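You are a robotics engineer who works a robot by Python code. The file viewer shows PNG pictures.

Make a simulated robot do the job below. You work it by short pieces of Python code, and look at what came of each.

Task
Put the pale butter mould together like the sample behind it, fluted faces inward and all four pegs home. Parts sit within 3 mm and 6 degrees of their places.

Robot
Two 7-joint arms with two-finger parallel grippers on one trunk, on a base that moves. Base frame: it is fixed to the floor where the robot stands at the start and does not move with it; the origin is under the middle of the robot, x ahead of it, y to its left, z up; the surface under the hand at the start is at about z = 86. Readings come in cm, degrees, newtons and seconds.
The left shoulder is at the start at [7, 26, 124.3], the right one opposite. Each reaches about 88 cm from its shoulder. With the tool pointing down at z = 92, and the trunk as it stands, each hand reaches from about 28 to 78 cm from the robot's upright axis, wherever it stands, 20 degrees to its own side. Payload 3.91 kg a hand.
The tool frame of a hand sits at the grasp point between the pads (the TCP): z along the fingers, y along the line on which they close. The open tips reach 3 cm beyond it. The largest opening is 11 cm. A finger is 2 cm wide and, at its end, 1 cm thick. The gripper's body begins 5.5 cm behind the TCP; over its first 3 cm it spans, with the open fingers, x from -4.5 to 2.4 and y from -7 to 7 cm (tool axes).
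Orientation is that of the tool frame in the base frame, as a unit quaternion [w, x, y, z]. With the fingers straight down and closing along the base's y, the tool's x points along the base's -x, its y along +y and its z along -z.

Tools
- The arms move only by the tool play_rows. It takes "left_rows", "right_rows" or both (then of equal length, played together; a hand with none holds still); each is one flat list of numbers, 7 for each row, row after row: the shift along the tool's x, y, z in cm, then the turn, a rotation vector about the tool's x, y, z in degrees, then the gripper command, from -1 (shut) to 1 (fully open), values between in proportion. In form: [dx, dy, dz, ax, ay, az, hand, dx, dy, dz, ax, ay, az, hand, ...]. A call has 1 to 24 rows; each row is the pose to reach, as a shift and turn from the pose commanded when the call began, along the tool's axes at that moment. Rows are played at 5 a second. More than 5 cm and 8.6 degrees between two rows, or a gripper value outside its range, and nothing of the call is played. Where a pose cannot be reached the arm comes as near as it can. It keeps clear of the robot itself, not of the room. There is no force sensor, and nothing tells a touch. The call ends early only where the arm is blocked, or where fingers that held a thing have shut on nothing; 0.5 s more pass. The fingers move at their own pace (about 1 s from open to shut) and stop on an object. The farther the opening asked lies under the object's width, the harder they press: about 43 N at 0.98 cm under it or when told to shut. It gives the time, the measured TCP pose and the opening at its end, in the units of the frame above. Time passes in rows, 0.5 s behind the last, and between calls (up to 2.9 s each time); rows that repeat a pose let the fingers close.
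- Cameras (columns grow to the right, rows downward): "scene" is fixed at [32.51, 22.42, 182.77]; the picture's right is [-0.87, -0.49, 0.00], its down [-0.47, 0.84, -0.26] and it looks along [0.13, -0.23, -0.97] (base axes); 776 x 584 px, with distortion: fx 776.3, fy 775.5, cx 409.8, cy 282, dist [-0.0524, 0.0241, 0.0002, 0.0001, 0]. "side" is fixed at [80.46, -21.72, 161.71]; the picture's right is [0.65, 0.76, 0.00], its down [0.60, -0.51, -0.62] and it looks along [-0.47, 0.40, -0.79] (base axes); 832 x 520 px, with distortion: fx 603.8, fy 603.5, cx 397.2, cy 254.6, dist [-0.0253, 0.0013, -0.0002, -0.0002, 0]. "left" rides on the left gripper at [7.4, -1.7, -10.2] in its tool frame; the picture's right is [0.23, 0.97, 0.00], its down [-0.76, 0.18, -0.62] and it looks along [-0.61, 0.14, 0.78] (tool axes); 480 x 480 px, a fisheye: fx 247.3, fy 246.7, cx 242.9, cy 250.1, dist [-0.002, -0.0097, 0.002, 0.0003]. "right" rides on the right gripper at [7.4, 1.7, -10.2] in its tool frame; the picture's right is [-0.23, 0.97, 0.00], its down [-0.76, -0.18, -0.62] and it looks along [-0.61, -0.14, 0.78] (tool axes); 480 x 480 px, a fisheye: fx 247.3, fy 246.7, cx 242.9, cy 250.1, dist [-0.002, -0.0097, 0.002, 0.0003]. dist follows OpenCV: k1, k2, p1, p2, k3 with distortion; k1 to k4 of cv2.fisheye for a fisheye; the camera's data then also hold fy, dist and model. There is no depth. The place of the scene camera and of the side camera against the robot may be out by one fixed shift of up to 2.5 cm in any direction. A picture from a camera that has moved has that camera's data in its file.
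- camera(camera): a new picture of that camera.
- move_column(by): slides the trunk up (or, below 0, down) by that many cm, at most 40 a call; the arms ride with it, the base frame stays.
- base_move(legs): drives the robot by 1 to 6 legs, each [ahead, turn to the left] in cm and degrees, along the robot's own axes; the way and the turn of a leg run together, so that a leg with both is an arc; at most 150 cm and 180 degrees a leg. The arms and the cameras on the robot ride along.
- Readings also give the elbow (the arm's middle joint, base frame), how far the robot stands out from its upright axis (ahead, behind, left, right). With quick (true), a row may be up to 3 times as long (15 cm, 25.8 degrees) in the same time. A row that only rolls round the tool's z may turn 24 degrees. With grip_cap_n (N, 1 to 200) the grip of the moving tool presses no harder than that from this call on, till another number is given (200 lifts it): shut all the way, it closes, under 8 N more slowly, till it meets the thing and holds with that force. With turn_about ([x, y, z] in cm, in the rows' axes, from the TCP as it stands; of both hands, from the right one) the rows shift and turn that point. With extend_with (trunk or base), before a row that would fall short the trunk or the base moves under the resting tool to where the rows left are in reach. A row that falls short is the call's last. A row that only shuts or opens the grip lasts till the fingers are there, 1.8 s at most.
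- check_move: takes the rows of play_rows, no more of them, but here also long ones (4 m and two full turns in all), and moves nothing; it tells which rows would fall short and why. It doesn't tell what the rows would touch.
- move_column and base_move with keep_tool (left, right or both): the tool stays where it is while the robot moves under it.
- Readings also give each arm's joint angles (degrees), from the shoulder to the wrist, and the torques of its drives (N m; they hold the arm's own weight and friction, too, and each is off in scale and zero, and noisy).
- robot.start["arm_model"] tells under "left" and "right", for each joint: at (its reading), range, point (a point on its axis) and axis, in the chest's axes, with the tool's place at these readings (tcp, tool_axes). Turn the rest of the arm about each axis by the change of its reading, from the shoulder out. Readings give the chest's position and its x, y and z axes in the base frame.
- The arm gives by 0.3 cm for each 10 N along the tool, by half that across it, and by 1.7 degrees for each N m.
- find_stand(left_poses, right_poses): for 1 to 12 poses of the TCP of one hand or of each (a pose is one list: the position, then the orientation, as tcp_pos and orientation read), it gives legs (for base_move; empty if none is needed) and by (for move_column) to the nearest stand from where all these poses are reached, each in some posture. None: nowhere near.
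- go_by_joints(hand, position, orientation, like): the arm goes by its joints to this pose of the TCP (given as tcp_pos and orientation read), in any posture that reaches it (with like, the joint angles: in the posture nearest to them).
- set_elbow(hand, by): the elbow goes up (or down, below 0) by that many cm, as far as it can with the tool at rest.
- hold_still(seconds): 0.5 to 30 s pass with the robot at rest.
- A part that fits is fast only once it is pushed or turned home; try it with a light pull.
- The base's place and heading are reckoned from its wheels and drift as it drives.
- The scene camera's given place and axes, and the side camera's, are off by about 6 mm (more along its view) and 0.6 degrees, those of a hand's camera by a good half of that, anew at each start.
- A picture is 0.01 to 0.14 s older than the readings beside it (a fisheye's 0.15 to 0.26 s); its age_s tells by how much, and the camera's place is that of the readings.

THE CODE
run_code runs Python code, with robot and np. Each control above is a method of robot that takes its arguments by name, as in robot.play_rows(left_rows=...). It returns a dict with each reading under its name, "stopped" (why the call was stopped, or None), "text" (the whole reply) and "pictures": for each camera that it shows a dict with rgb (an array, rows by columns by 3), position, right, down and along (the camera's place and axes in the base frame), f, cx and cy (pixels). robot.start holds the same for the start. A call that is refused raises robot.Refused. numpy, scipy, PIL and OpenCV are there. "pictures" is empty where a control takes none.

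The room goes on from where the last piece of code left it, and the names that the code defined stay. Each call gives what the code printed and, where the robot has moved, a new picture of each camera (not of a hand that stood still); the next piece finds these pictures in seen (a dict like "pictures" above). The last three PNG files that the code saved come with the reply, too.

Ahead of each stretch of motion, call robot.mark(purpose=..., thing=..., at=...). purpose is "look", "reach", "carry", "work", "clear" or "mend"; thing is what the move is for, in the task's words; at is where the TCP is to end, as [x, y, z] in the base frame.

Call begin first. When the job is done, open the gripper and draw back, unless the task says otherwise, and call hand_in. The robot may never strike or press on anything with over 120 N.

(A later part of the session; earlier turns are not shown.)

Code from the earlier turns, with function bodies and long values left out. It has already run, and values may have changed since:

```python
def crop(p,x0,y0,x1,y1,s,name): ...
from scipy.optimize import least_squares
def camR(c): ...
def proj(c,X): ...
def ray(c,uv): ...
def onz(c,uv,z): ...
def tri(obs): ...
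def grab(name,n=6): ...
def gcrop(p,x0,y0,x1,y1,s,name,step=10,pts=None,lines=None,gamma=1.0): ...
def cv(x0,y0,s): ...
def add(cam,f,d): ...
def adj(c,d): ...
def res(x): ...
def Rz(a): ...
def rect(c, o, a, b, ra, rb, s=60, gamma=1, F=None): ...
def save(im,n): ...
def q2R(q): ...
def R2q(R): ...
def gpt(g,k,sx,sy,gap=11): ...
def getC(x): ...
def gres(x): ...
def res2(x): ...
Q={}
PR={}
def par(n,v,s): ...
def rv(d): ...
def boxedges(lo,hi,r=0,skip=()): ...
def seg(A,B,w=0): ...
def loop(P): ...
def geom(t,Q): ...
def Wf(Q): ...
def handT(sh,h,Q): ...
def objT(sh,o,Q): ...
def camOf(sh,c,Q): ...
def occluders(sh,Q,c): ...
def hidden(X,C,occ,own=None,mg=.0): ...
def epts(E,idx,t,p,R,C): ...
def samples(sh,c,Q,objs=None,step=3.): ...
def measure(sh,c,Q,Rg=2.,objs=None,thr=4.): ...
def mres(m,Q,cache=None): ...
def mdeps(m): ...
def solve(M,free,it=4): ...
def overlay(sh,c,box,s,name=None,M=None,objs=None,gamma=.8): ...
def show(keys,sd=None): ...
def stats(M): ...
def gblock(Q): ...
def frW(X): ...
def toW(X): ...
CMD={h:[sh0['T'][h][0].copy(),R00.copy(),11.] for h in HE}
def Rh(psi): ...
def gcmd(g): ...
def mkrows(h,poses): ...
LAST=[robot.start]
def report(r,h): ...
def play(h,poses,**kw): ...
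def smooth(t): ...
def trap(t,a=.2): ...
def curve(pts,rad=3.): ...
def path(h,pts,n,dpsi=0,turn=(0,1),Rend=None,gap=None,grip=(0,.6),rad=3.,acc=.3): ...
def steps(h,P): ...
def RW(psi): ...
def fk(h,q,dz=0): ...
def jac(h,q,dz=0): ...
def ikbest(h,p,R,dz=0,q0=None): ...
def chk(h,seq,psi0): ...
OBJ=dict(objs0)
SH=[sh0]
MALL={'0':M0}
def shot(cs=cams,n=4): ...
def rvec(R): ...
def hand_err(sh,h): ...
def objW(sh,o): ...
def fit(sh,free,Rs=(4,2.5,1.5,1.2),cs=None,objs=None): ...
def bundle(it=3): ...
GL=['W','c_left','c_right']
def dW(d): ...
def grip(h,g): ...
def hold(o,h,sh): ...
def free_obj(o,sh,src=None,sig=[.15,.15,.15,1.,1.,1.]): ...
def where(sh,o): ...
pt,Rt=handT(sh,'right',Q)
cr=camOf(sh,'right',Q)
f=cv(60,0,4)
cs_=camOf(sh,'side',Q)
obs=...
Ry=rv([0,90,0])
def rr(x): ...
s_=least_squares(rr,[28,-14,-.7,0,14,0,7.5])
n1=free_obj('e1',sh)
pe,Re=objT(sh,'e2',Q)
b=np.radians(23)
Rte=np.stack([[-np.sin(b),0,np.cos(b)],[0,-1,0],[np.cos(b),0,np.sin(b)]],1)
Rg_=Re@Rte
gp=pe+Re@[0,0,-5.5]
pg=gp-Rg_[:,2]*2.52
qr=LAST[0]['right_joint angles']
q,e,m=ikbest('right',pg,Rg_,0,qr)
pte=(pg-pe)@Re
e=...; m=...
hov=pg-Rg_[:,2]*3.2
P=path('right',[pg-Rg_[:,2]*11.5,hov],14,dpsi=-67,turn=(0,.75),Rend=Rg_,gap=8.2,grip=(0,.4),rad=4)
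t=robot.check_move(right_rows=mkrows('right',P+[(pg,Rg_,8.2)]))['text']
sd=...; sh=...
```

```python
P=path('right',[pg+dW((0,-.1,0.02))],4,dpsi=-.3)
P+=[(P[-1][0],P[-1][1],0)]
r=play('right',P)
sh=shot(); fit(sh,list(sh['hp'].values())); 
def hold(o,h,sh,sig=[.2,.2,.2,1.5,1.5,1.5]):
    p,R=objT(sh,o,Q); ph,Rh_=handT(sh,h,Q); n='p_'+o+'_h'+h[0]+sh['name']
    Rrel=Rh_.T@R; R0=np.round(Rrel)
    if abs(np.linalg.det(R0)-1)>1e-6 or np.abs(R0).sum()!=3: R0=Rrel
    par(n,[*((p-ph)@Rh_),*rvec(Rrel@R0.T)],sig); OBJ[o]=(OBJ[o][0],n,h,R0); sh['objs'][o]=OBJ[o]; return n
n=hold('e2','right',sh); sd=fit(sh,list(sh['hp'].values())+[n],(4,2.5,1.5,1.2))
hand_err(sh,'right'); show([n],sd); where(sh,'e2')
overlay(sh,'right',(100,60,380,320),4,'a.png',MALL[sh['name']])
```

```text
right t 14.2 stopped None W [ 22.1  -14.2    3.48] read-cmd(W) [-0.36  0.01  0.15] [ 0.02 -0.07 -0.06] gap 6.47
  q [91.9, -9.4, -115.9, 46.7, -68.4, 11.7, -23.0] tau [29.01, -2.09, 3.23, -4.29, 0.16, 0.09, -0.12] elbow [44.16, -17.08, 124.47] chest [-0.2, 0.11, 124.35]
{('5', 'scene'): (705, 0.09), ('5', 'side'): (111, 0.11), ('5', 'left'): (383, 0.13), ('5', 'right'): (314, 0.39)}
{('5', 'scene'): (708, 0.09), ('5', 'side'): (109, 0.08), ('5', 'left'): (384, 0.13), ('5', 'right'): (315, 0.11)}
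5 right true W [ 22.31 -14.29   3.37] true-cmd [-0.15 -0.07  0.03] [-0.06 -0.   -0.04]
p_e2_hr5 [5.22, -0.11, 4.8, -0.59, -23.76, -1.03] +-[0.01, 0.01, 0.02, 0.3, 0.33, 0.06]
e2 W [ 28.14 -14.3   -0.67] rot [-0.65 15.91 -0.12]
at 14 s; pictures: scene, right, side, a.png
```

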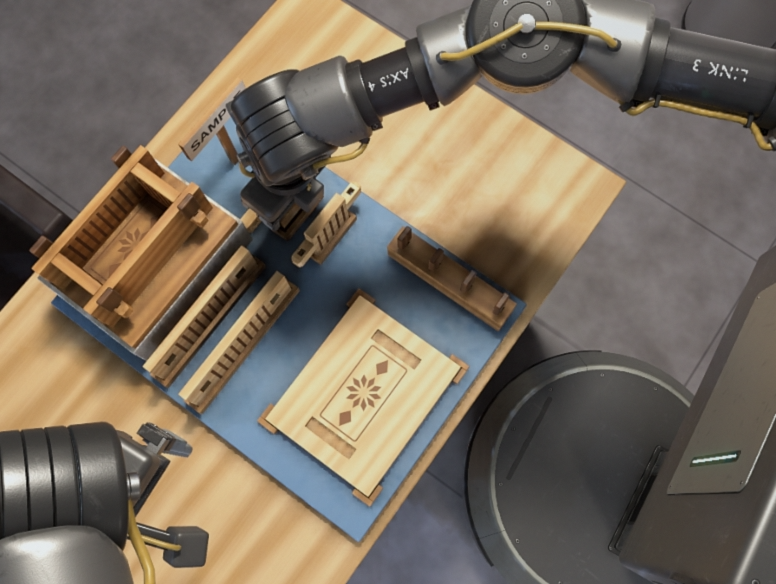

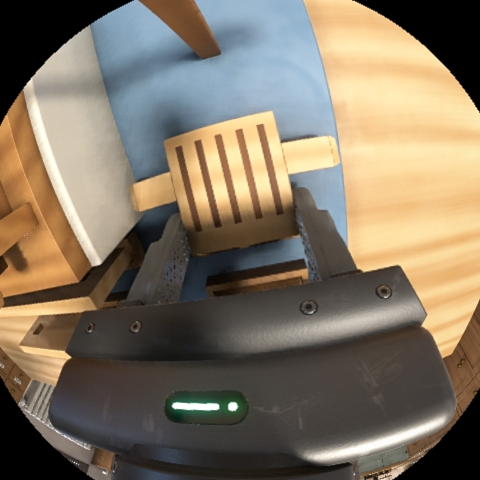

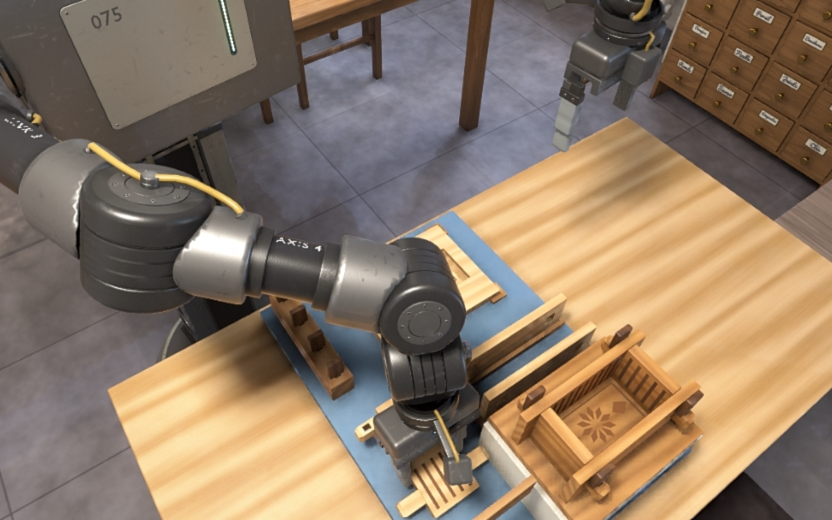

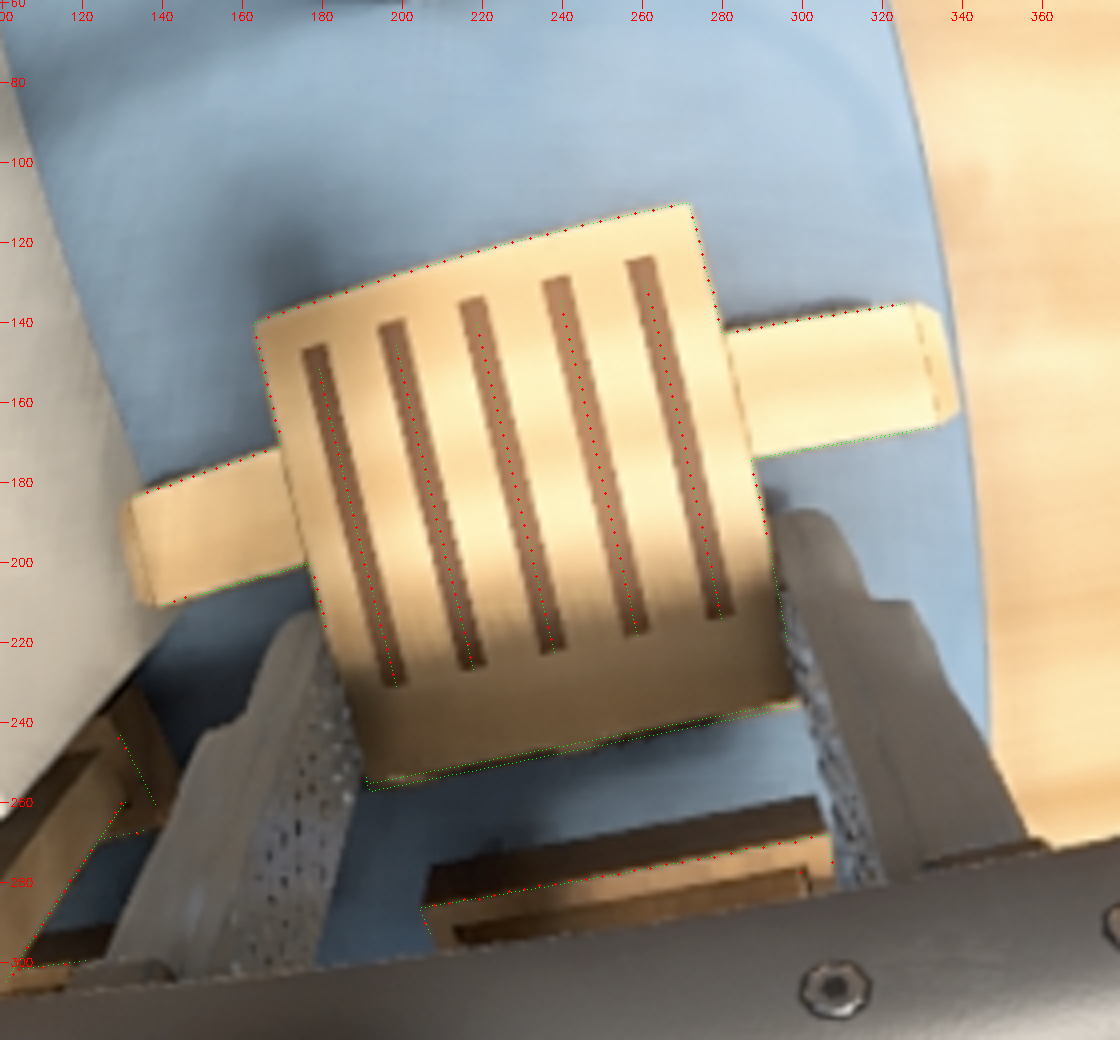

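```python
def cloud(lo,hi,d=.8):
    g=np.stack(np.meshgrid(*[np.linspace(a,b,int(np.ceil((b-a)/d))+1) for a,b in zip(lo,hi)],indexing='ij'),-1).reshape(-1,3)
    return g[(np.isclose(g,lo)|np.isclose(g,hi)).any(1)]
def handboxes(h,gap):
    g=gap/2; s=1 if h=='right' else -1
    return {'f+':((-1,g,0),(1,g+1,3)),'f-':((-1,-g-1,0),(1,-g,3)),'F+':((-1.05,g,-5.5),(1.05,g+1.5,.6)),'F-':((-1.05,-g-1.5,-5.5),(1.05,-g,.6)),'body':((-2.4,-5.7,-10.6),(2.4,5.7,-5.4)),'box':((-4.5,-1.8,-10),(-2,1.8,-5.4)),'w1':((-4,-4,-16),(4,4,-10.5)),'w2':((-5.5,-5.5,-26),(5.5,5.5,-15)),'cam':((6.3,s*1.9-1.7,-13),(10.1,s*1.9+1.7,-9.4))}
def worldboxes(skip=()):
    p,R=Wf(Q); L={k:(p,R,np.array(a),np.array(b)) for k,(a,b) in dict(table=((-12,-40,-5),(42,60,-1.36)),plinth=((23.7,-7.6,-1.4),(40.2,12.7,7.2)),samp=((27.35,-6.7,7),(37.3,11.7,13.75)),sp1=((25.3,-5.3,9.9),(27.3,-3.2,15.15)),sp2=((25.3,8.1,9.9),(27.3,10.2,15.15)),sign=((32.4,-19.6,-1),(33.6,-9.4,12.8))).items()}
    sh=dict(SH[-1],objs=OBJ)
    for o,v in OBJ.items():
        if v[2]=='W' and o not in skip:
            p,R=objT(sh,o,Q)
            for i,(a,b) in enumerate(geom(v[0],Q)[1]): L[o+str('.%d'%i)]=(p,R,np.array(a),np.array(b))
    return L
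def bdist(X,B):
    p,R,lo,hi=B; a=(X-p)@R; d=np.maximum(lo-a,a-hi); return (np.linalg.norm(np.maximum(d,0),axis=1)+np.minimum(d.max(1),0)).min()
def heldT(o): t,n,h,R0=OBJ[o]; return Q[n][:3],rv(Q[n][3:])@R0
def clear(h,P,skip=(),other=None,gap=None):
    WB=worldboxes(skip); out=[]; oh='left' if h=='right' else 'right'
    for i,(p,R,g) in enumerate(P):
        Cl={k:cloud(*v) for k,v in handboxes(h,max(g,gap or 0)).items()}
        for o,v in OBJ.items():
            if v[2]==h:
                a,Rr=heldT(o); Cl[o]=np.vstack([cloud(*b,.4) for b in geom(v[0],Q)[1]])@Rr.T+a
        po,Ro,go=other[i] if other else CMD[oh]
        B=dict(WB); B.update({'other.'+k:(po,Ro,np.array(v[0]),np.array(v[1])) for k,v in handboxes(oh,go or LAST[0][oh+'_finger_gap']).items()})
        d,a,b=min((bdist(X@R.T+p,bb),k,kb) for k,X in Cl.items() for kb,bb in B.items()); out.append(f'{i+1}:{d:.1f} {a}/{b}')
    print(h,' | '.join(out))
def tool_for(o,pw,Rw):
    a,Rr=heldT(o); R=Wf(Q)[1]@Rw@Rr.T; return frW(pw)-R@a,R
RpH=rv([-45,0,0])@rv([0,0,90]); topH=(2,2,13.5)
pH,RH=tool_for('e2',topH,RpH); print(toW(pH))
p0=CMD['right'][0]
PRr=path('right',[p0+dW((-.6,-.9,11.3)),frW((10,-9,14.5)),pH],24,dpsi=90,turn=(.33,1),Rend=RH,rad=3.5,acc=.25); steps('right',PRr)
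RL=Wf(Q)[1]@RpH@Rh(-270); preL=frW(topH)-RL[:,2]*5.5
PLall=path('left',[preL-RL[:,2]*6,preL],34,dpsi=-186.2,turn=(0,.9),Rend=RL,gap=3.6,grip=(.2,.5),acc=.3); steps('left',PLall)
PLl=PLall[:24]
clear('right',PRr,other=PLl,gap=6.5); clear('left',PLall,other=[(a,b,6.5) for a,b,c in PRr+[PRr[-1]]*10])
print(robot.check_move(right_rows=mkrows('right',PRr),left_rows=mkrows('left',PLl))['text'])
```

```text
[ 2.03818988 -4.36257978 10.36955278]
max step 1.85 7.7
max step 0.82 7.11
right 1:0.1 e2/table | 2:0.2 e2/plinth | 3:0.3 e2/plinth | 4:0.3 e2/plinth | 5:0.5 e2/plinth | 6:0.6 e2/plinth | 7:0.8 e2/plinth | 8:1.4 e2/plinth | 9:2.6 e2/sp1 | 10:3.1 e2/sp1 | 11:3.6 e2/plinth | 12:4.3 e2/plinth | 13:4.1 e2/e1.0 | 14:3.5 e2/e1.0 | 15:3.3 e2/e1.0 | 16:3.3 e2/e1.0 | 17:4.0 e2/s1.0 | 18:4.1 e2/s1.0 | 19:4.8 e2/s1.0 | 20:5.8 e2/s1.0 | 21:6.0 box/k2.0 | 22:5.4 box/k2.0 | 23:4.8 box/k2.0 | 24:4.6 box/k2.0
left 1:20.4 f-/sp2 | 2:20.7 f-/sp2 | 3:21.1 f-/sp2 | 4:21.6 f-/s1.0 | 5:21.9 f-/s1.0 | 6:22.2 f-/s1.0 | 7:21.6 f+/s1.0 | 8:20.7 f+/s1.0 | 9:19.9 f+/s1.0 | 10:19.2 f+/s1.0 | 11:18.6 f+/s1.0 | 12:18.2 f+/s1.0 | 13:17.9 f+/s1.0 | 14:17.7 f+/s1.0 | 15:17.5 f+/s1.0 | 16:17.5 f+/other.f- | 17:16.0 f+/other.f- | 18:15.0 f+/other.f- | 19:14.2 f+/other.f- | 20:13.7 f+/other.f- | 21:13.2 f+/other.f- | 22:12.7 f+/other.f- | 23:12.0 f+/other.f+ | 24:11.1 f+/other.f+ | 25:10.4 f+/other.f+ | 26:9.9 f+/other.f+ | 27:9.4 f+/other.f+ | 28:8.9 f-/other.f- | 29:8.5 f-/other.f- | 30:8.2 f-/other.f- | 31:7.9 f-/other.f- | 32:7.7 f-/other.f- | 33:7.6 f-/other.f- | 34:7.6 f-/other.f-
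every row is in reach
at 14 s; pictures: scene, side
```

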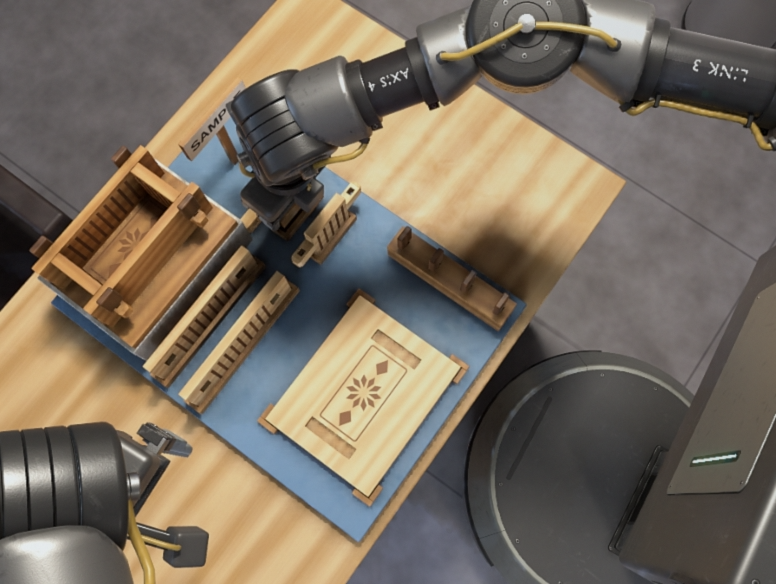

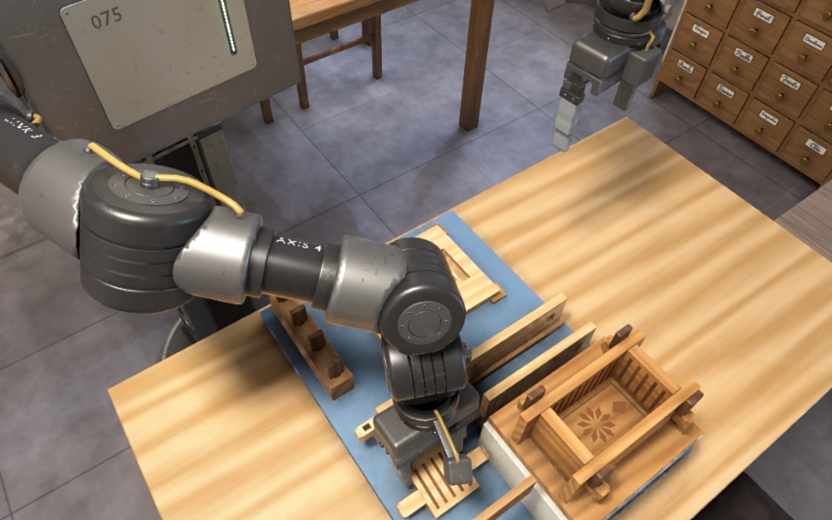

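```python
def play2(PL,PRr,**kw):
    r=robot.play_rows(left_rows=mkrows('left',PL),right_rows=mkrows('right',PRr),**kw); LAST[0]=r
    for h,P in (('left',PL),('right',PRr)):
        CMD[h]=[P[-1][0].copy(),P[-1][1].copy(),P[-1][2]]; report(r,h)
    if r['stopped']: print(r['text'])
    return r
robot.mark(purpose='mend',thing='fallen end piece, passed to the left hand',at=pH.tolist())
r=play2(PLl,PRr)
if not r['stopped']:
    robot.mark(purpose='mend',thing='fallen end piece, taken by the left hand',at=frW(topH).tolist())
    r=play('left',[PLall[i] for i in (24,25,26,27,28,29,31,33)])
sh=shot(); fit(sh,list(sh['hp'].values())); sd=fit(sh,list(sh['hp'].values())+[hold('e2','right',sh)],(3,2,1.5,1.2))
hand_err(sh,'right');hand_err(sh,'left'); show([OBJ['e2'][1]],sd); where(sh,'e2')
overlay(sh,'right',(60,20,420,340),3,'a.png',MALL[sh['name']]);overlay(sh,'left',(0,0,480,330),3,'b.png',MALL[sh['name']])
```

```text
left t 19.5 stopped None W [ 2.    8.65 20.09] read-cmd(W) [-0.03 -0.11 -0.13] [-0.23 -0.04 -0.09] gap 3.61
  q [120.8, 51.8, -124.3, 115.2, -38.9, 32.0, 10.1] tau [14.27, -3.24, 11.23, -2.7, 0.82, 0.27, 0.0] elbow [29.61, 53.98, 135.7] chest [-0.02, -0.01, 124.37]
right t 19.5 stopped None W [ 1.81 -4.43 10.44] read-cmd(W) [-0.23 -0.07  0.07] [-0.02  0.24 -0.09] gap 6.47
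  q [76.6, 22.6, -105.3, 110.4, -4.3, -9.1, -105.1] tau [26.74, -1.53, 6.74, 0.68, 1.26, 0.34, -0.03] elbow [41.89, -37.74, 114.95] chest [-0.02, -0.01, 124.37]
left t 21.5 stopped None W [ 2.23  5.84 17.24] read-cmd(W) [ 0.23 -0.05 -0.15] [ 0.14 -0.01 -0.09] gap 3.61
  q [112.1, 52.4, -122.0, 115.3, -30.8, 29.3, -23.1] tau [14.68, -1.98, 11.46, -2.97, 0.96, 0.34, -0.09] elbow [31.04, 54.26, 132.2] chest [-0.0, -0.02, 124.39]
{('6', 'scene'): (728, 0.1), ('6', 'side'): (544, 0.1), ('6', 'left'): (498, 0.21), ('6', 'right'): (670, 0.15)}
{('6', 'scene'): (727, 0.1), ('6', 'side'): (545, 0.1), ('6', 'left'): (499, 0.19), ('6', 'right'): (672, 0.14)}
6 right true W [ 1.81 -4.64 10.28] true-cmd [-0.23 -0.27 -0.09] [-0.03  0.33 -0.1 ]
6 left true W [ 2.02  6.1  17.29] true-cmd [ 0.02  0.21 -0.1 ] [ 0.12  0.23 -0.23]
p_e2_hr6 [5.23, -0.12, 4.81, -0.19, -23.56, -0.97] +-[0.01, 0.0, 0.01, 0.09, 0.11, 0.05]
e2 W [ 1.8   1.74 13.41] rot [0.17 0.6  0.2 ]
at 21 s; pictures: scene, right, left, side, a.png, b.png
```

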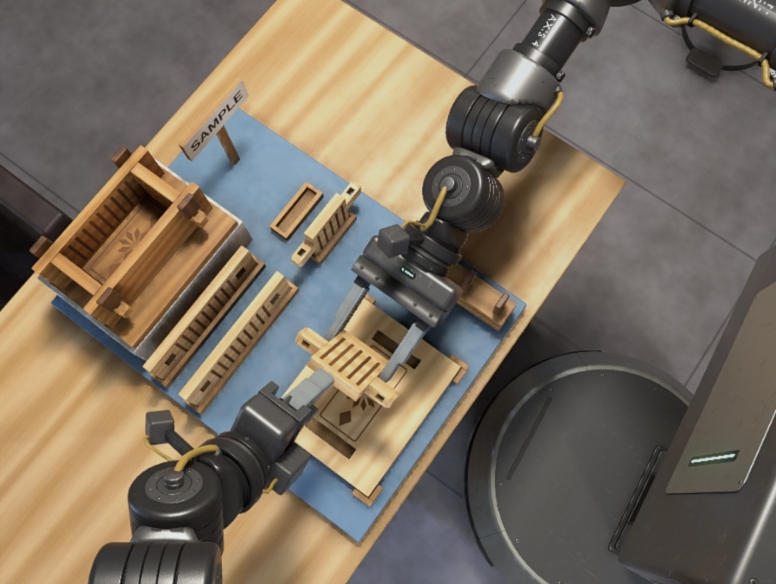

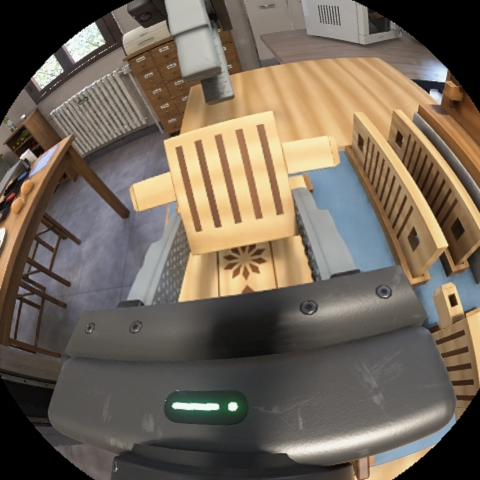

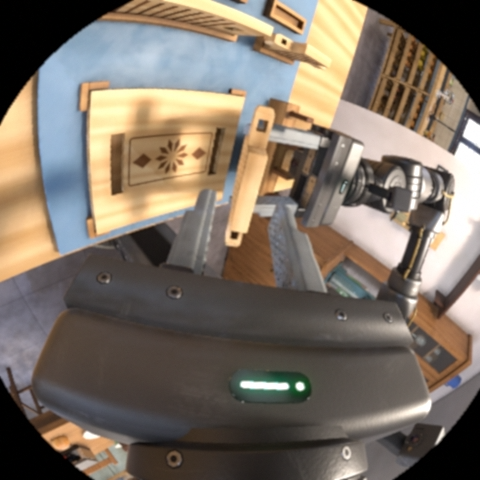

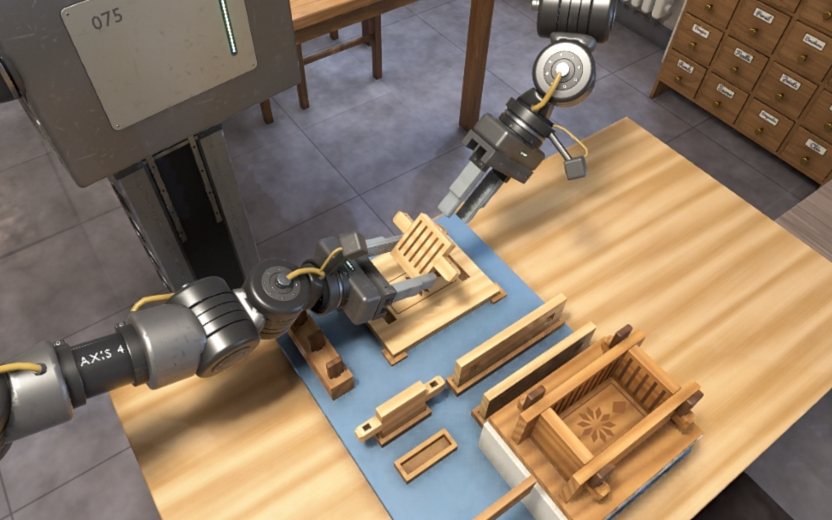

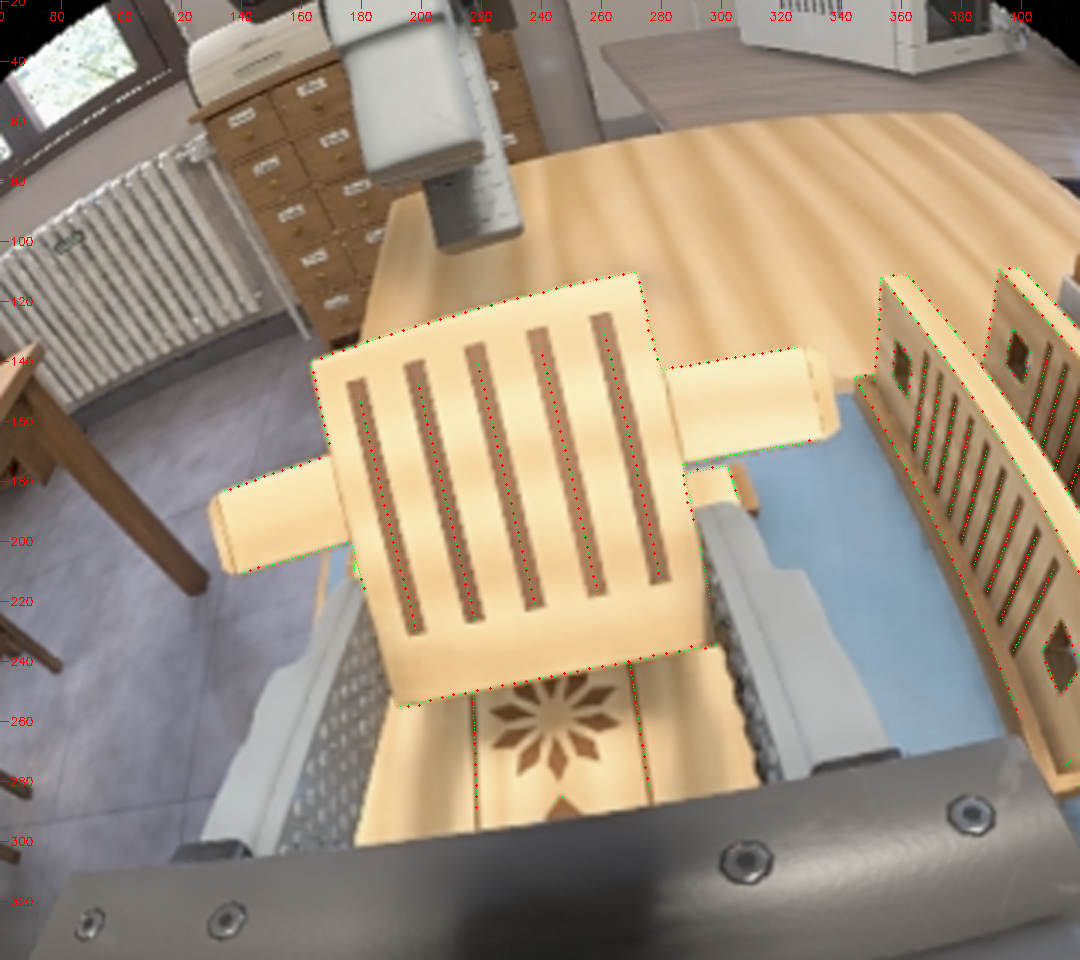

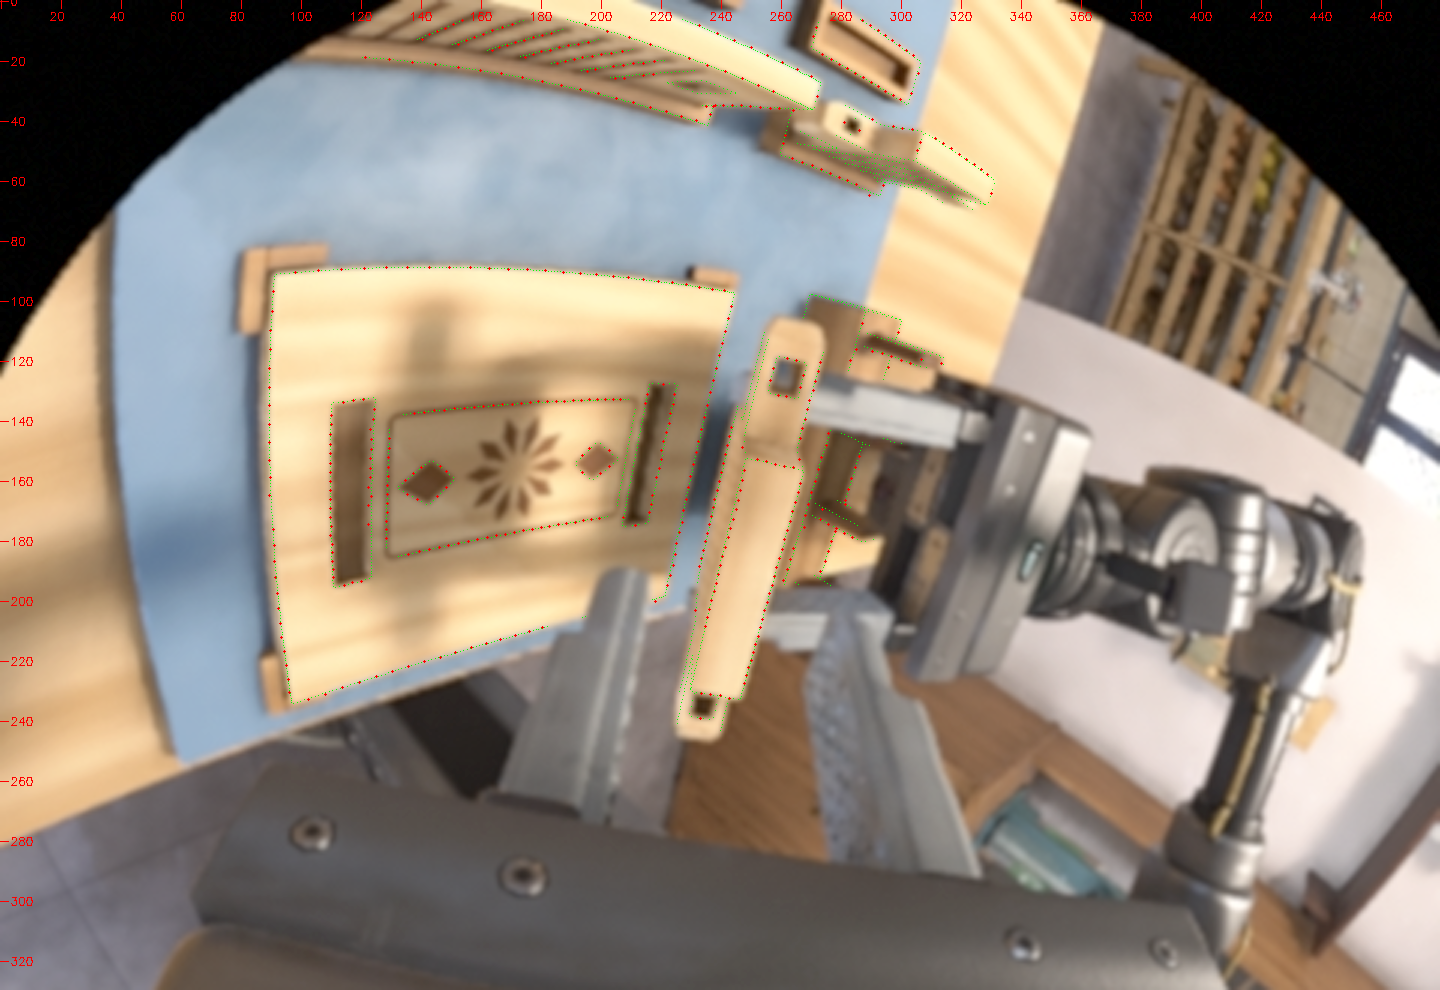

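```python
sd=bundle(3); show(GL+['d_end','d_side',OBJ['e2'][1],'hl6','hr6'],sd); hand_err(sh,'right');hand_err(sh,'left')
pe,Re=objT(sh,'e2',Q); pl,Rl=handT(sh,'left',Q); RLt=Re@Rh(-270)
print('piece in left tool',np.round((pe-pl)@Rl,2),np.round(rvec(Rl.T@RLt),2))
e=pl-CMD['left'][0]
P=path('left',[pe-.6*e],5,Rend=rv(-.6*rvec(Rl@CMD['left'][1].T))@RLt); 
t=robot.check_move(left_rows=mkrows('left',P))['text']; print(t)
if 'every row' in t:
    r=play('left',P)
    sh=shot(); fit(sh,list(sh['hp'].values())); pe,Re=objT(sh,'e2',Q); pl,Rl=handT(sh,'left',Q); RLt=Re@Rh(-270)
    print('piece in left tool',np.round((pe-pl)@Rl,2),np.round(rvec(Rl.T@RLt),2)); hand_err(sh,'right');hand_err(sh,'left')
```

```text
W [44.18, 14.19, 88.82, -6.24] +-[0.02, 0.02, 0.05, 0.04]
c_left [0.03, -0.19, -0.46, -0.28, 0.04, -0.04] +-[0.02, 0.01, 0.04, 0.04, 0.05, 0.05]
c_right [-0.02, 0.39, 0.1, 0.48, -0.35, 0.14] +-[0.02, 0.01, 0.04, 0.04, 0.04, 0.05]
d_end [0.68, 3.25, 7.22, 1.97, 3.76, 5.0, 0.48, 0.37, 1.2] +-[0.0, 0.0, 0.01, 0.0, 0.01, 0.01, 0.0, 0.0, 0.0]
d_side [0.57, 9.19, 6.69, 1.87, 3.76, 6.7, 0.78, 1.2] +-[0.0, 0.01, 0.3, 0.01, 0.02, 0.01, 0.01, 0.0]
p_e2_hr6 [5.24, -0.11, 4.71, -0.2, -23.58, -0.96] +-[0.02, 0.01, 0.04, 0.1, 0.12, 0.07]
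hl6 [-0.08, 0.16, 0.06, -0.01, 0.1, -0.08] +-[0.03, 0.04, 0.03, 0.06, 0.06, 0.05]
hr6 [-0.06, -0.03, -0.12, -0.0, -0.01, -0.03] +-[0.02, 0.04, 0.03, 0.05, 0.05, 0.05]
6 right true W [ 1.8  -4.56 10.22] true-cmd [-0.21 -0.2  -0.02] [-0.03  0.28 -0.09]
6 left true W [ 2.01  6.03 17.21] true-cmd [ 0.03  0.14 -0.05] [ 0.07  0.16 -0.19]
piece in left tool [-0.2   0.35  5.74] [ 0.08 -0.01 -0.55]
every row is in reach
left t 22.8 stopped None W [ 1.92  1.77 13.33] read-cmd(W) [ 0.15  0.12 -0.09] [-0.21 -0.05  0.05] gap 3.61
  q [105.1, 47.6, -120.7, 116.5, -27.0, 21.2, -21.1] tau [15.73, -0.71, 11.73, -2.28, 0.95, 0.41, -0.15] elbow [33.96, 51.98, 130.01] chest [-0.02, -0.01, 124.39]
{('7', 'scene'): (609, 0.08), ('7', 'side'): (521, 0.09), ('7', 'left'): (468, 0.21), ('7', 'right'): (641, 0.13)}
piece in left tool [0.04 0.15 0.06] [ 0.33 -0.05  0.2 ]
7 right true W [ 1.81 -4.58 10.19] true-cmd [-0.2  -0.22 -0.05] [-0.05  0.23 -0.13]
7 left true W [ 1.76  1.86 13.3 ] true-cmd [-0.01  0.21 -0.12] [-0.3   0.15  0.03]
at 23 s; pictures: scene, left, side
```

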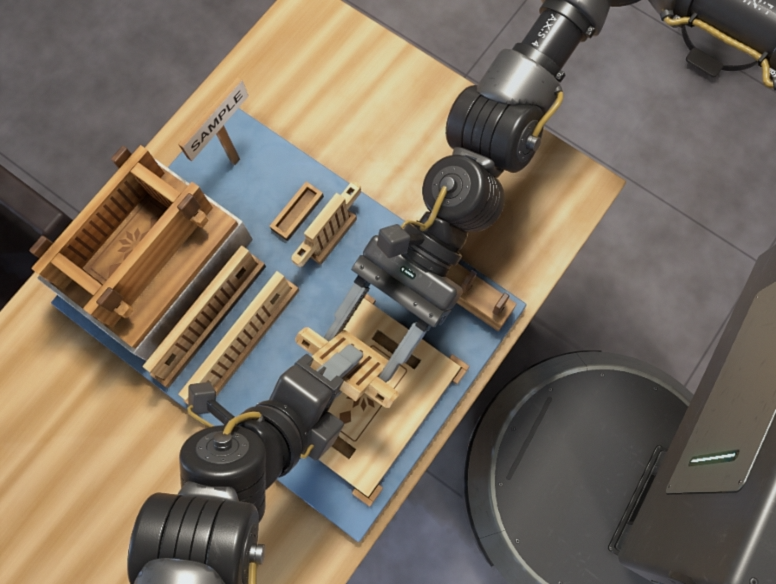

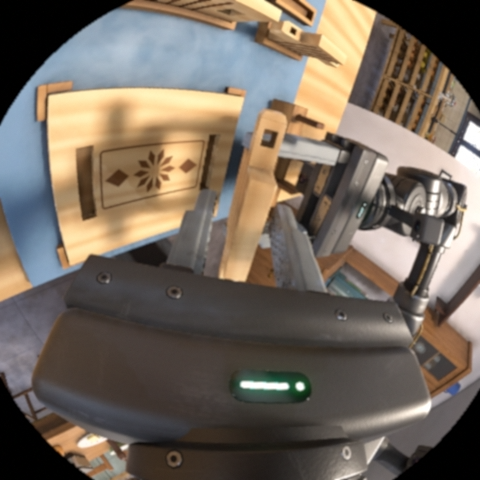

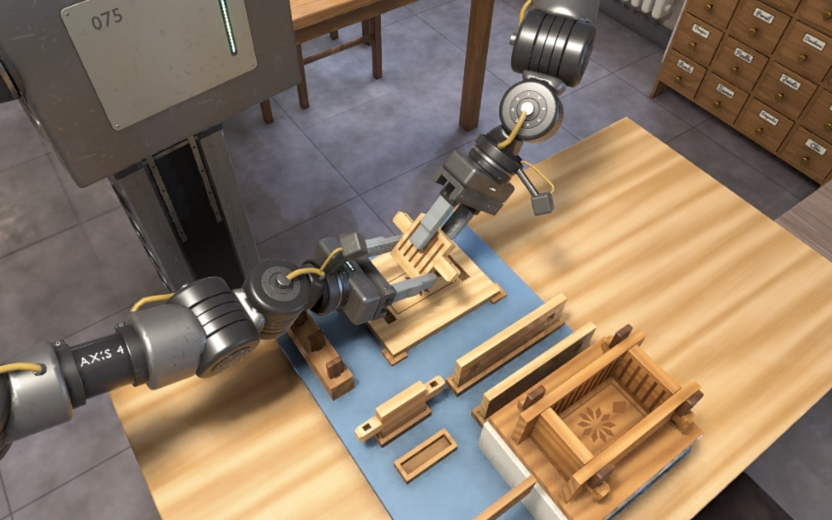

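```python
r=play('left',[(CMD['left'][0]+CMD['left'][1]@[0,.1,0],CMD['left'][1],0)])
if 1.0<r['left_finger_gap']<1.5 and not r['stopped']:
    back=CMD['right'][0]-CMD['right'][1][:,2]*6
    robot.mark(purpose='mend',thing='end piece, let go by the right hand',at=back.tolist())
    P=grip('right',8.6)+path('right',[back],4,gap=8.6,grip=(-1,0))
    r=play('right',P)
    sh=shot(); n=hold('e2','left',SH[-2]); SH[-2]['objs']['e2']=SH[-3]['objs']['e2']; sh['objs']['e2']=OBJ['e2']
    fit(sh,list(sh['hp'].values())); sd=fit(sh,list(sh['hp'].values())+[n],(4,2.5,1.5,1.2)); show([n],sd); hand_err(sh,'right');hand_err(sh,'left')
    overlay(sh,'right',(60,20,420,340),3,'a.png',MALL[sh['name']])
```

```text
left t 23.6 stopped None W [ 1.77  1.54 13.38] read-cmd(W) [-0.   -0.05 -0.11] [-0.25 -0.05  0.04] gap 1.3
  q [105.2, 47.6, -120.6, 116.7, -27.0, 21.2, -21.0] tau [15.48, -0.42, 10.89, -1.67, 0.77, 0.29, -0.19] elbow [34.04, 52.27, 129.96] chest [-0.02, 0.0, 124.39]
right t 25.5 stopped None W [  1.87 -10.12  12.4 ] read-cmd(W) [-0.18 -0.17 -0.01] [-0.02  0.24 -0.09] gap 8.54
  q [79.6, 31.4, -106.2, 117.5, -4.8, -7.0, -104.9] tau [24.55, -0.95, 5.83, 0.17, 1.06, 0.34, -0.09] elbow [40.24, -43.19, 117.53] chest [0.13, -0.05, 124.45]
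{('8', 'scene'): (664, 0.09), ('8', 'side'): (574, 0.1), ('8', 'left'): (390, 0.39), ('8', 'right'): (769, 0.13)}
{('8', 'scene'): (659, 0.08), ('8', 'side'): (573, 0.1), ('8', 'left'): (454, 0.18), ('8', 'right'): (763, 0.13)}
p_e2_hl7 [0.01, 0.01, -0.06, 0.32, -0.09, 0.07] +-[0.01, 0.01, 0.01, 0.1, 0.07, 0.09]
8 right true W [  1.84 -10.08  12.24] true-cmd [-0.21 -0.13 -0.18] [-0.07  0.25 -0.21]
8 left true W [ 1.77  1.71 13.26] true-cmd [ 0.    0.13 -0.23] [-0.34  0.14  0.01]
at 26 s; pictures: scene, right, left, side, a.png
```

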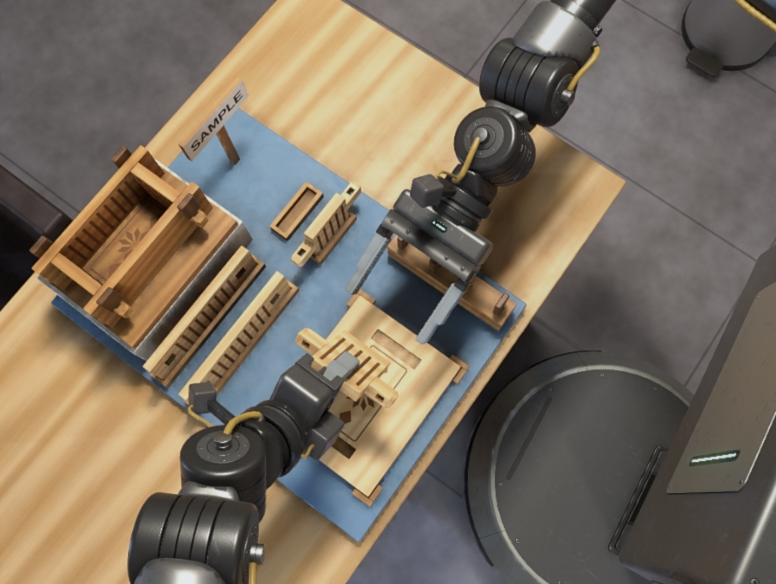

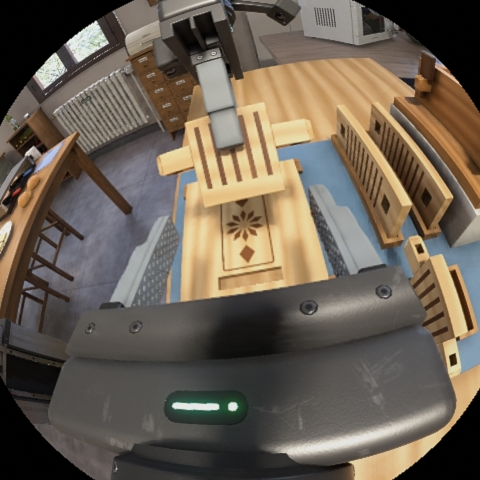

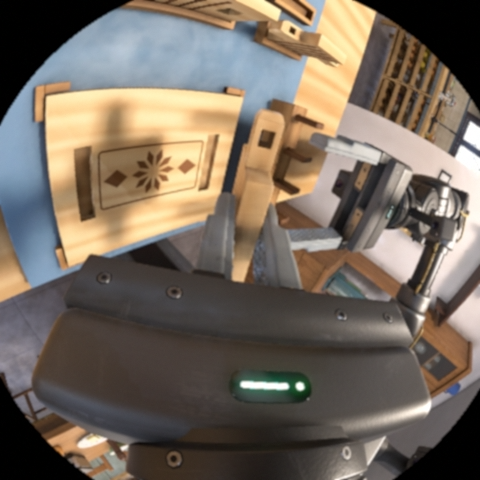

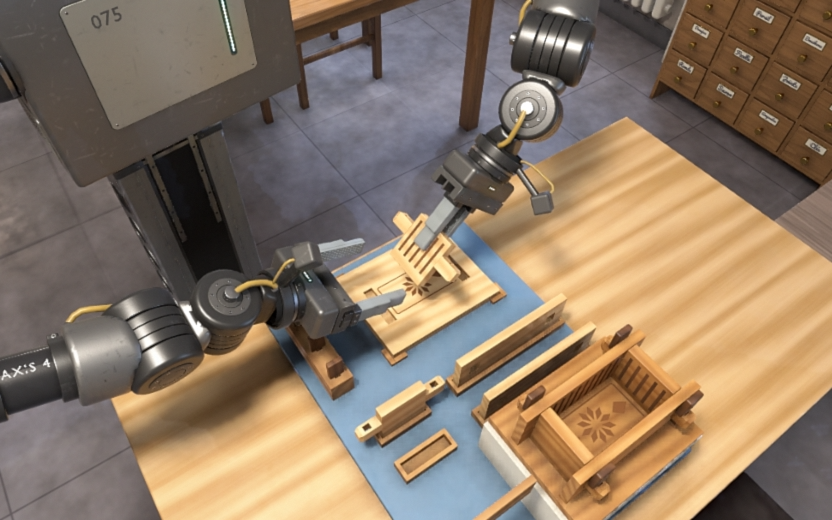

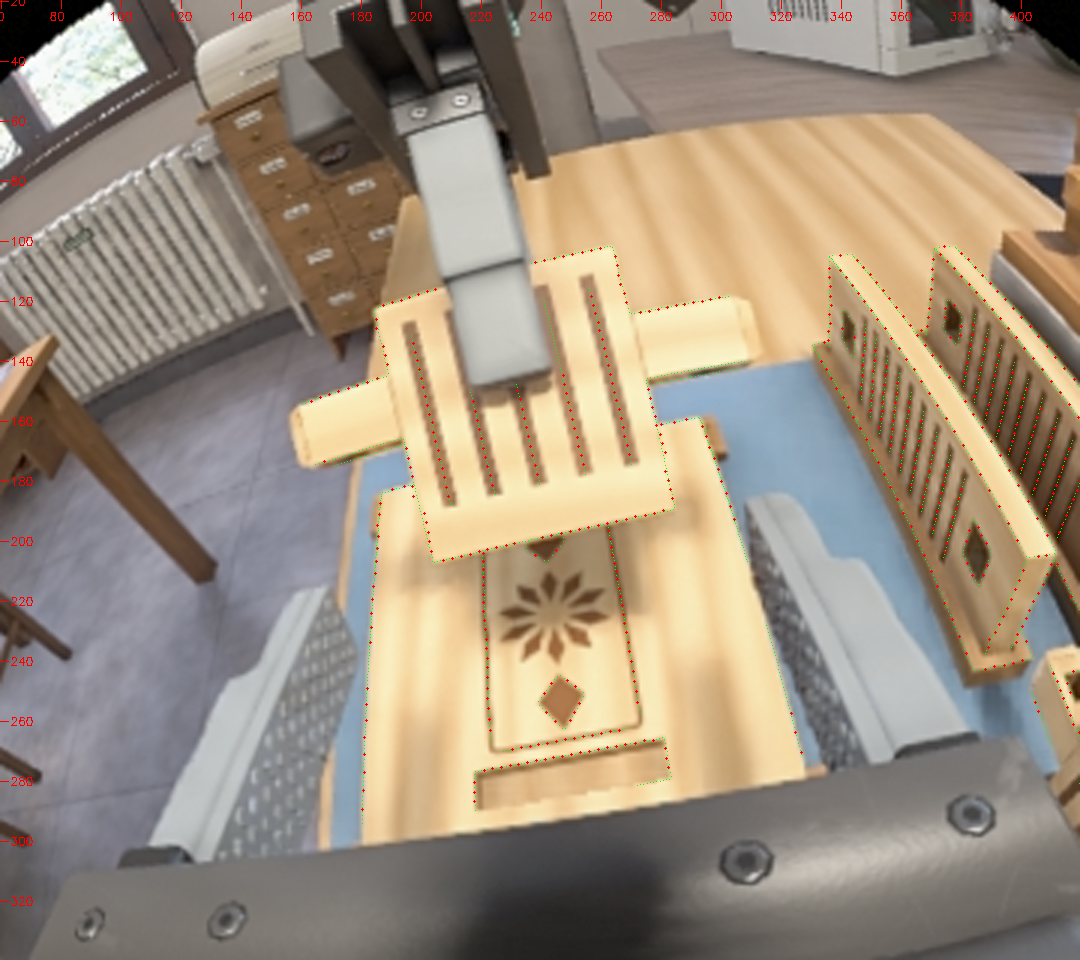

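```python
R90=rv([0,0,90])
pt,Rt=tool_for('e2',(0,6.7,8.05),R90)
P=path('left',[pt+[0,0,3],pt],11,Rend=Rt,turn=(0,.75),rad=3); steps('left',P); clear('left',P,gap=1.36)
t=robot.check_move(left_rows=mkrows('left',P))['text']; print(t)
if 'every row' in t:
    robot.mark(purpose='carry',thing='end piece into the left groove of the base',at=tool_for('e2',(0,6.7,6.55),R90)[0].tolist())
    r=play('left',P)
    sh=shot(); fit(sh,list(sh['hp'].values())); n=hold('e2','left',sh,[.05,.05,.05,.4,.4,.4]); sd=fit(sh,list(sh['hp'].values())+[n],(1.5,1.2)); show([n],sd); hand_err(sh,'left'); where(sh,'e2')
    overlay(sh,'right',(150,100,330,250),6,'a.png',MALL[sh['name']]);overlay(sh,'side',(400,190,520,320),8,'b.png',MALL[sh['name']])
```

```text
max step 1.11 6.14
left 1:4.5 e2/other.f- | 2:5.7 e2/other.f- | 3:6.3 e2/plate.0 | 4:5.6 e2/plate.0 | 5:4.9 e2/plate.0 | 6:4.2 e2/plate.0 | 7:3.4 e2/plate.0 | 8:2.4 e2/plate.0 | 9:1.5 e2/plate.0 | 10:1.0 e2/plate.0 | 11:0.9 e2/plate.0
every row is in reach
left t 28.2 stopped None W [-0.01  6.66  7.75] read-cmd(W) [ 0.   -0.05 -0.23] [-0.01 -0.16  0.09] gap 1.29
  q [111.3, 26.7, -125.9, 121.1, -58.1, 3.5, -6.6] tau [17.31, 0.4, 9.29, -2.93, -0.02, -0.06, -0.21] elbow [40.26, 40.57, 135.13] chest [0.04, -0.0, 124.36]
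{('9', 'scene'): (393, 0.09), ('9', 'side'): (553, 0.09), ('9', 'left'): (392, 0.2), ('9', 'right'): (727, 0.14)}
{('9', 'scene'): (393, 0.09), ('9', 'side'): (553, 0.09), ('9', 'left'): (395, 0.2), ('9', 'right'): (727, 0.14)}
p_e2_hl9 [0.02, -0.0, -0.06, 0.38, -0.17, 0.15] +-[0.01, 0.01, 0.02, 0.14, 0.12, 0.13]
9 left true W [0.01 6.68 7.91] true-cmd [ 0.03 -0.04 -0.07] [ 0.06 -0.01  0.27]
e2 W [0.03 6.68 7.98] rot [0.12 0.07 0.19]
at 28 s; pictures: scene, left, side, a.png, b.png
```

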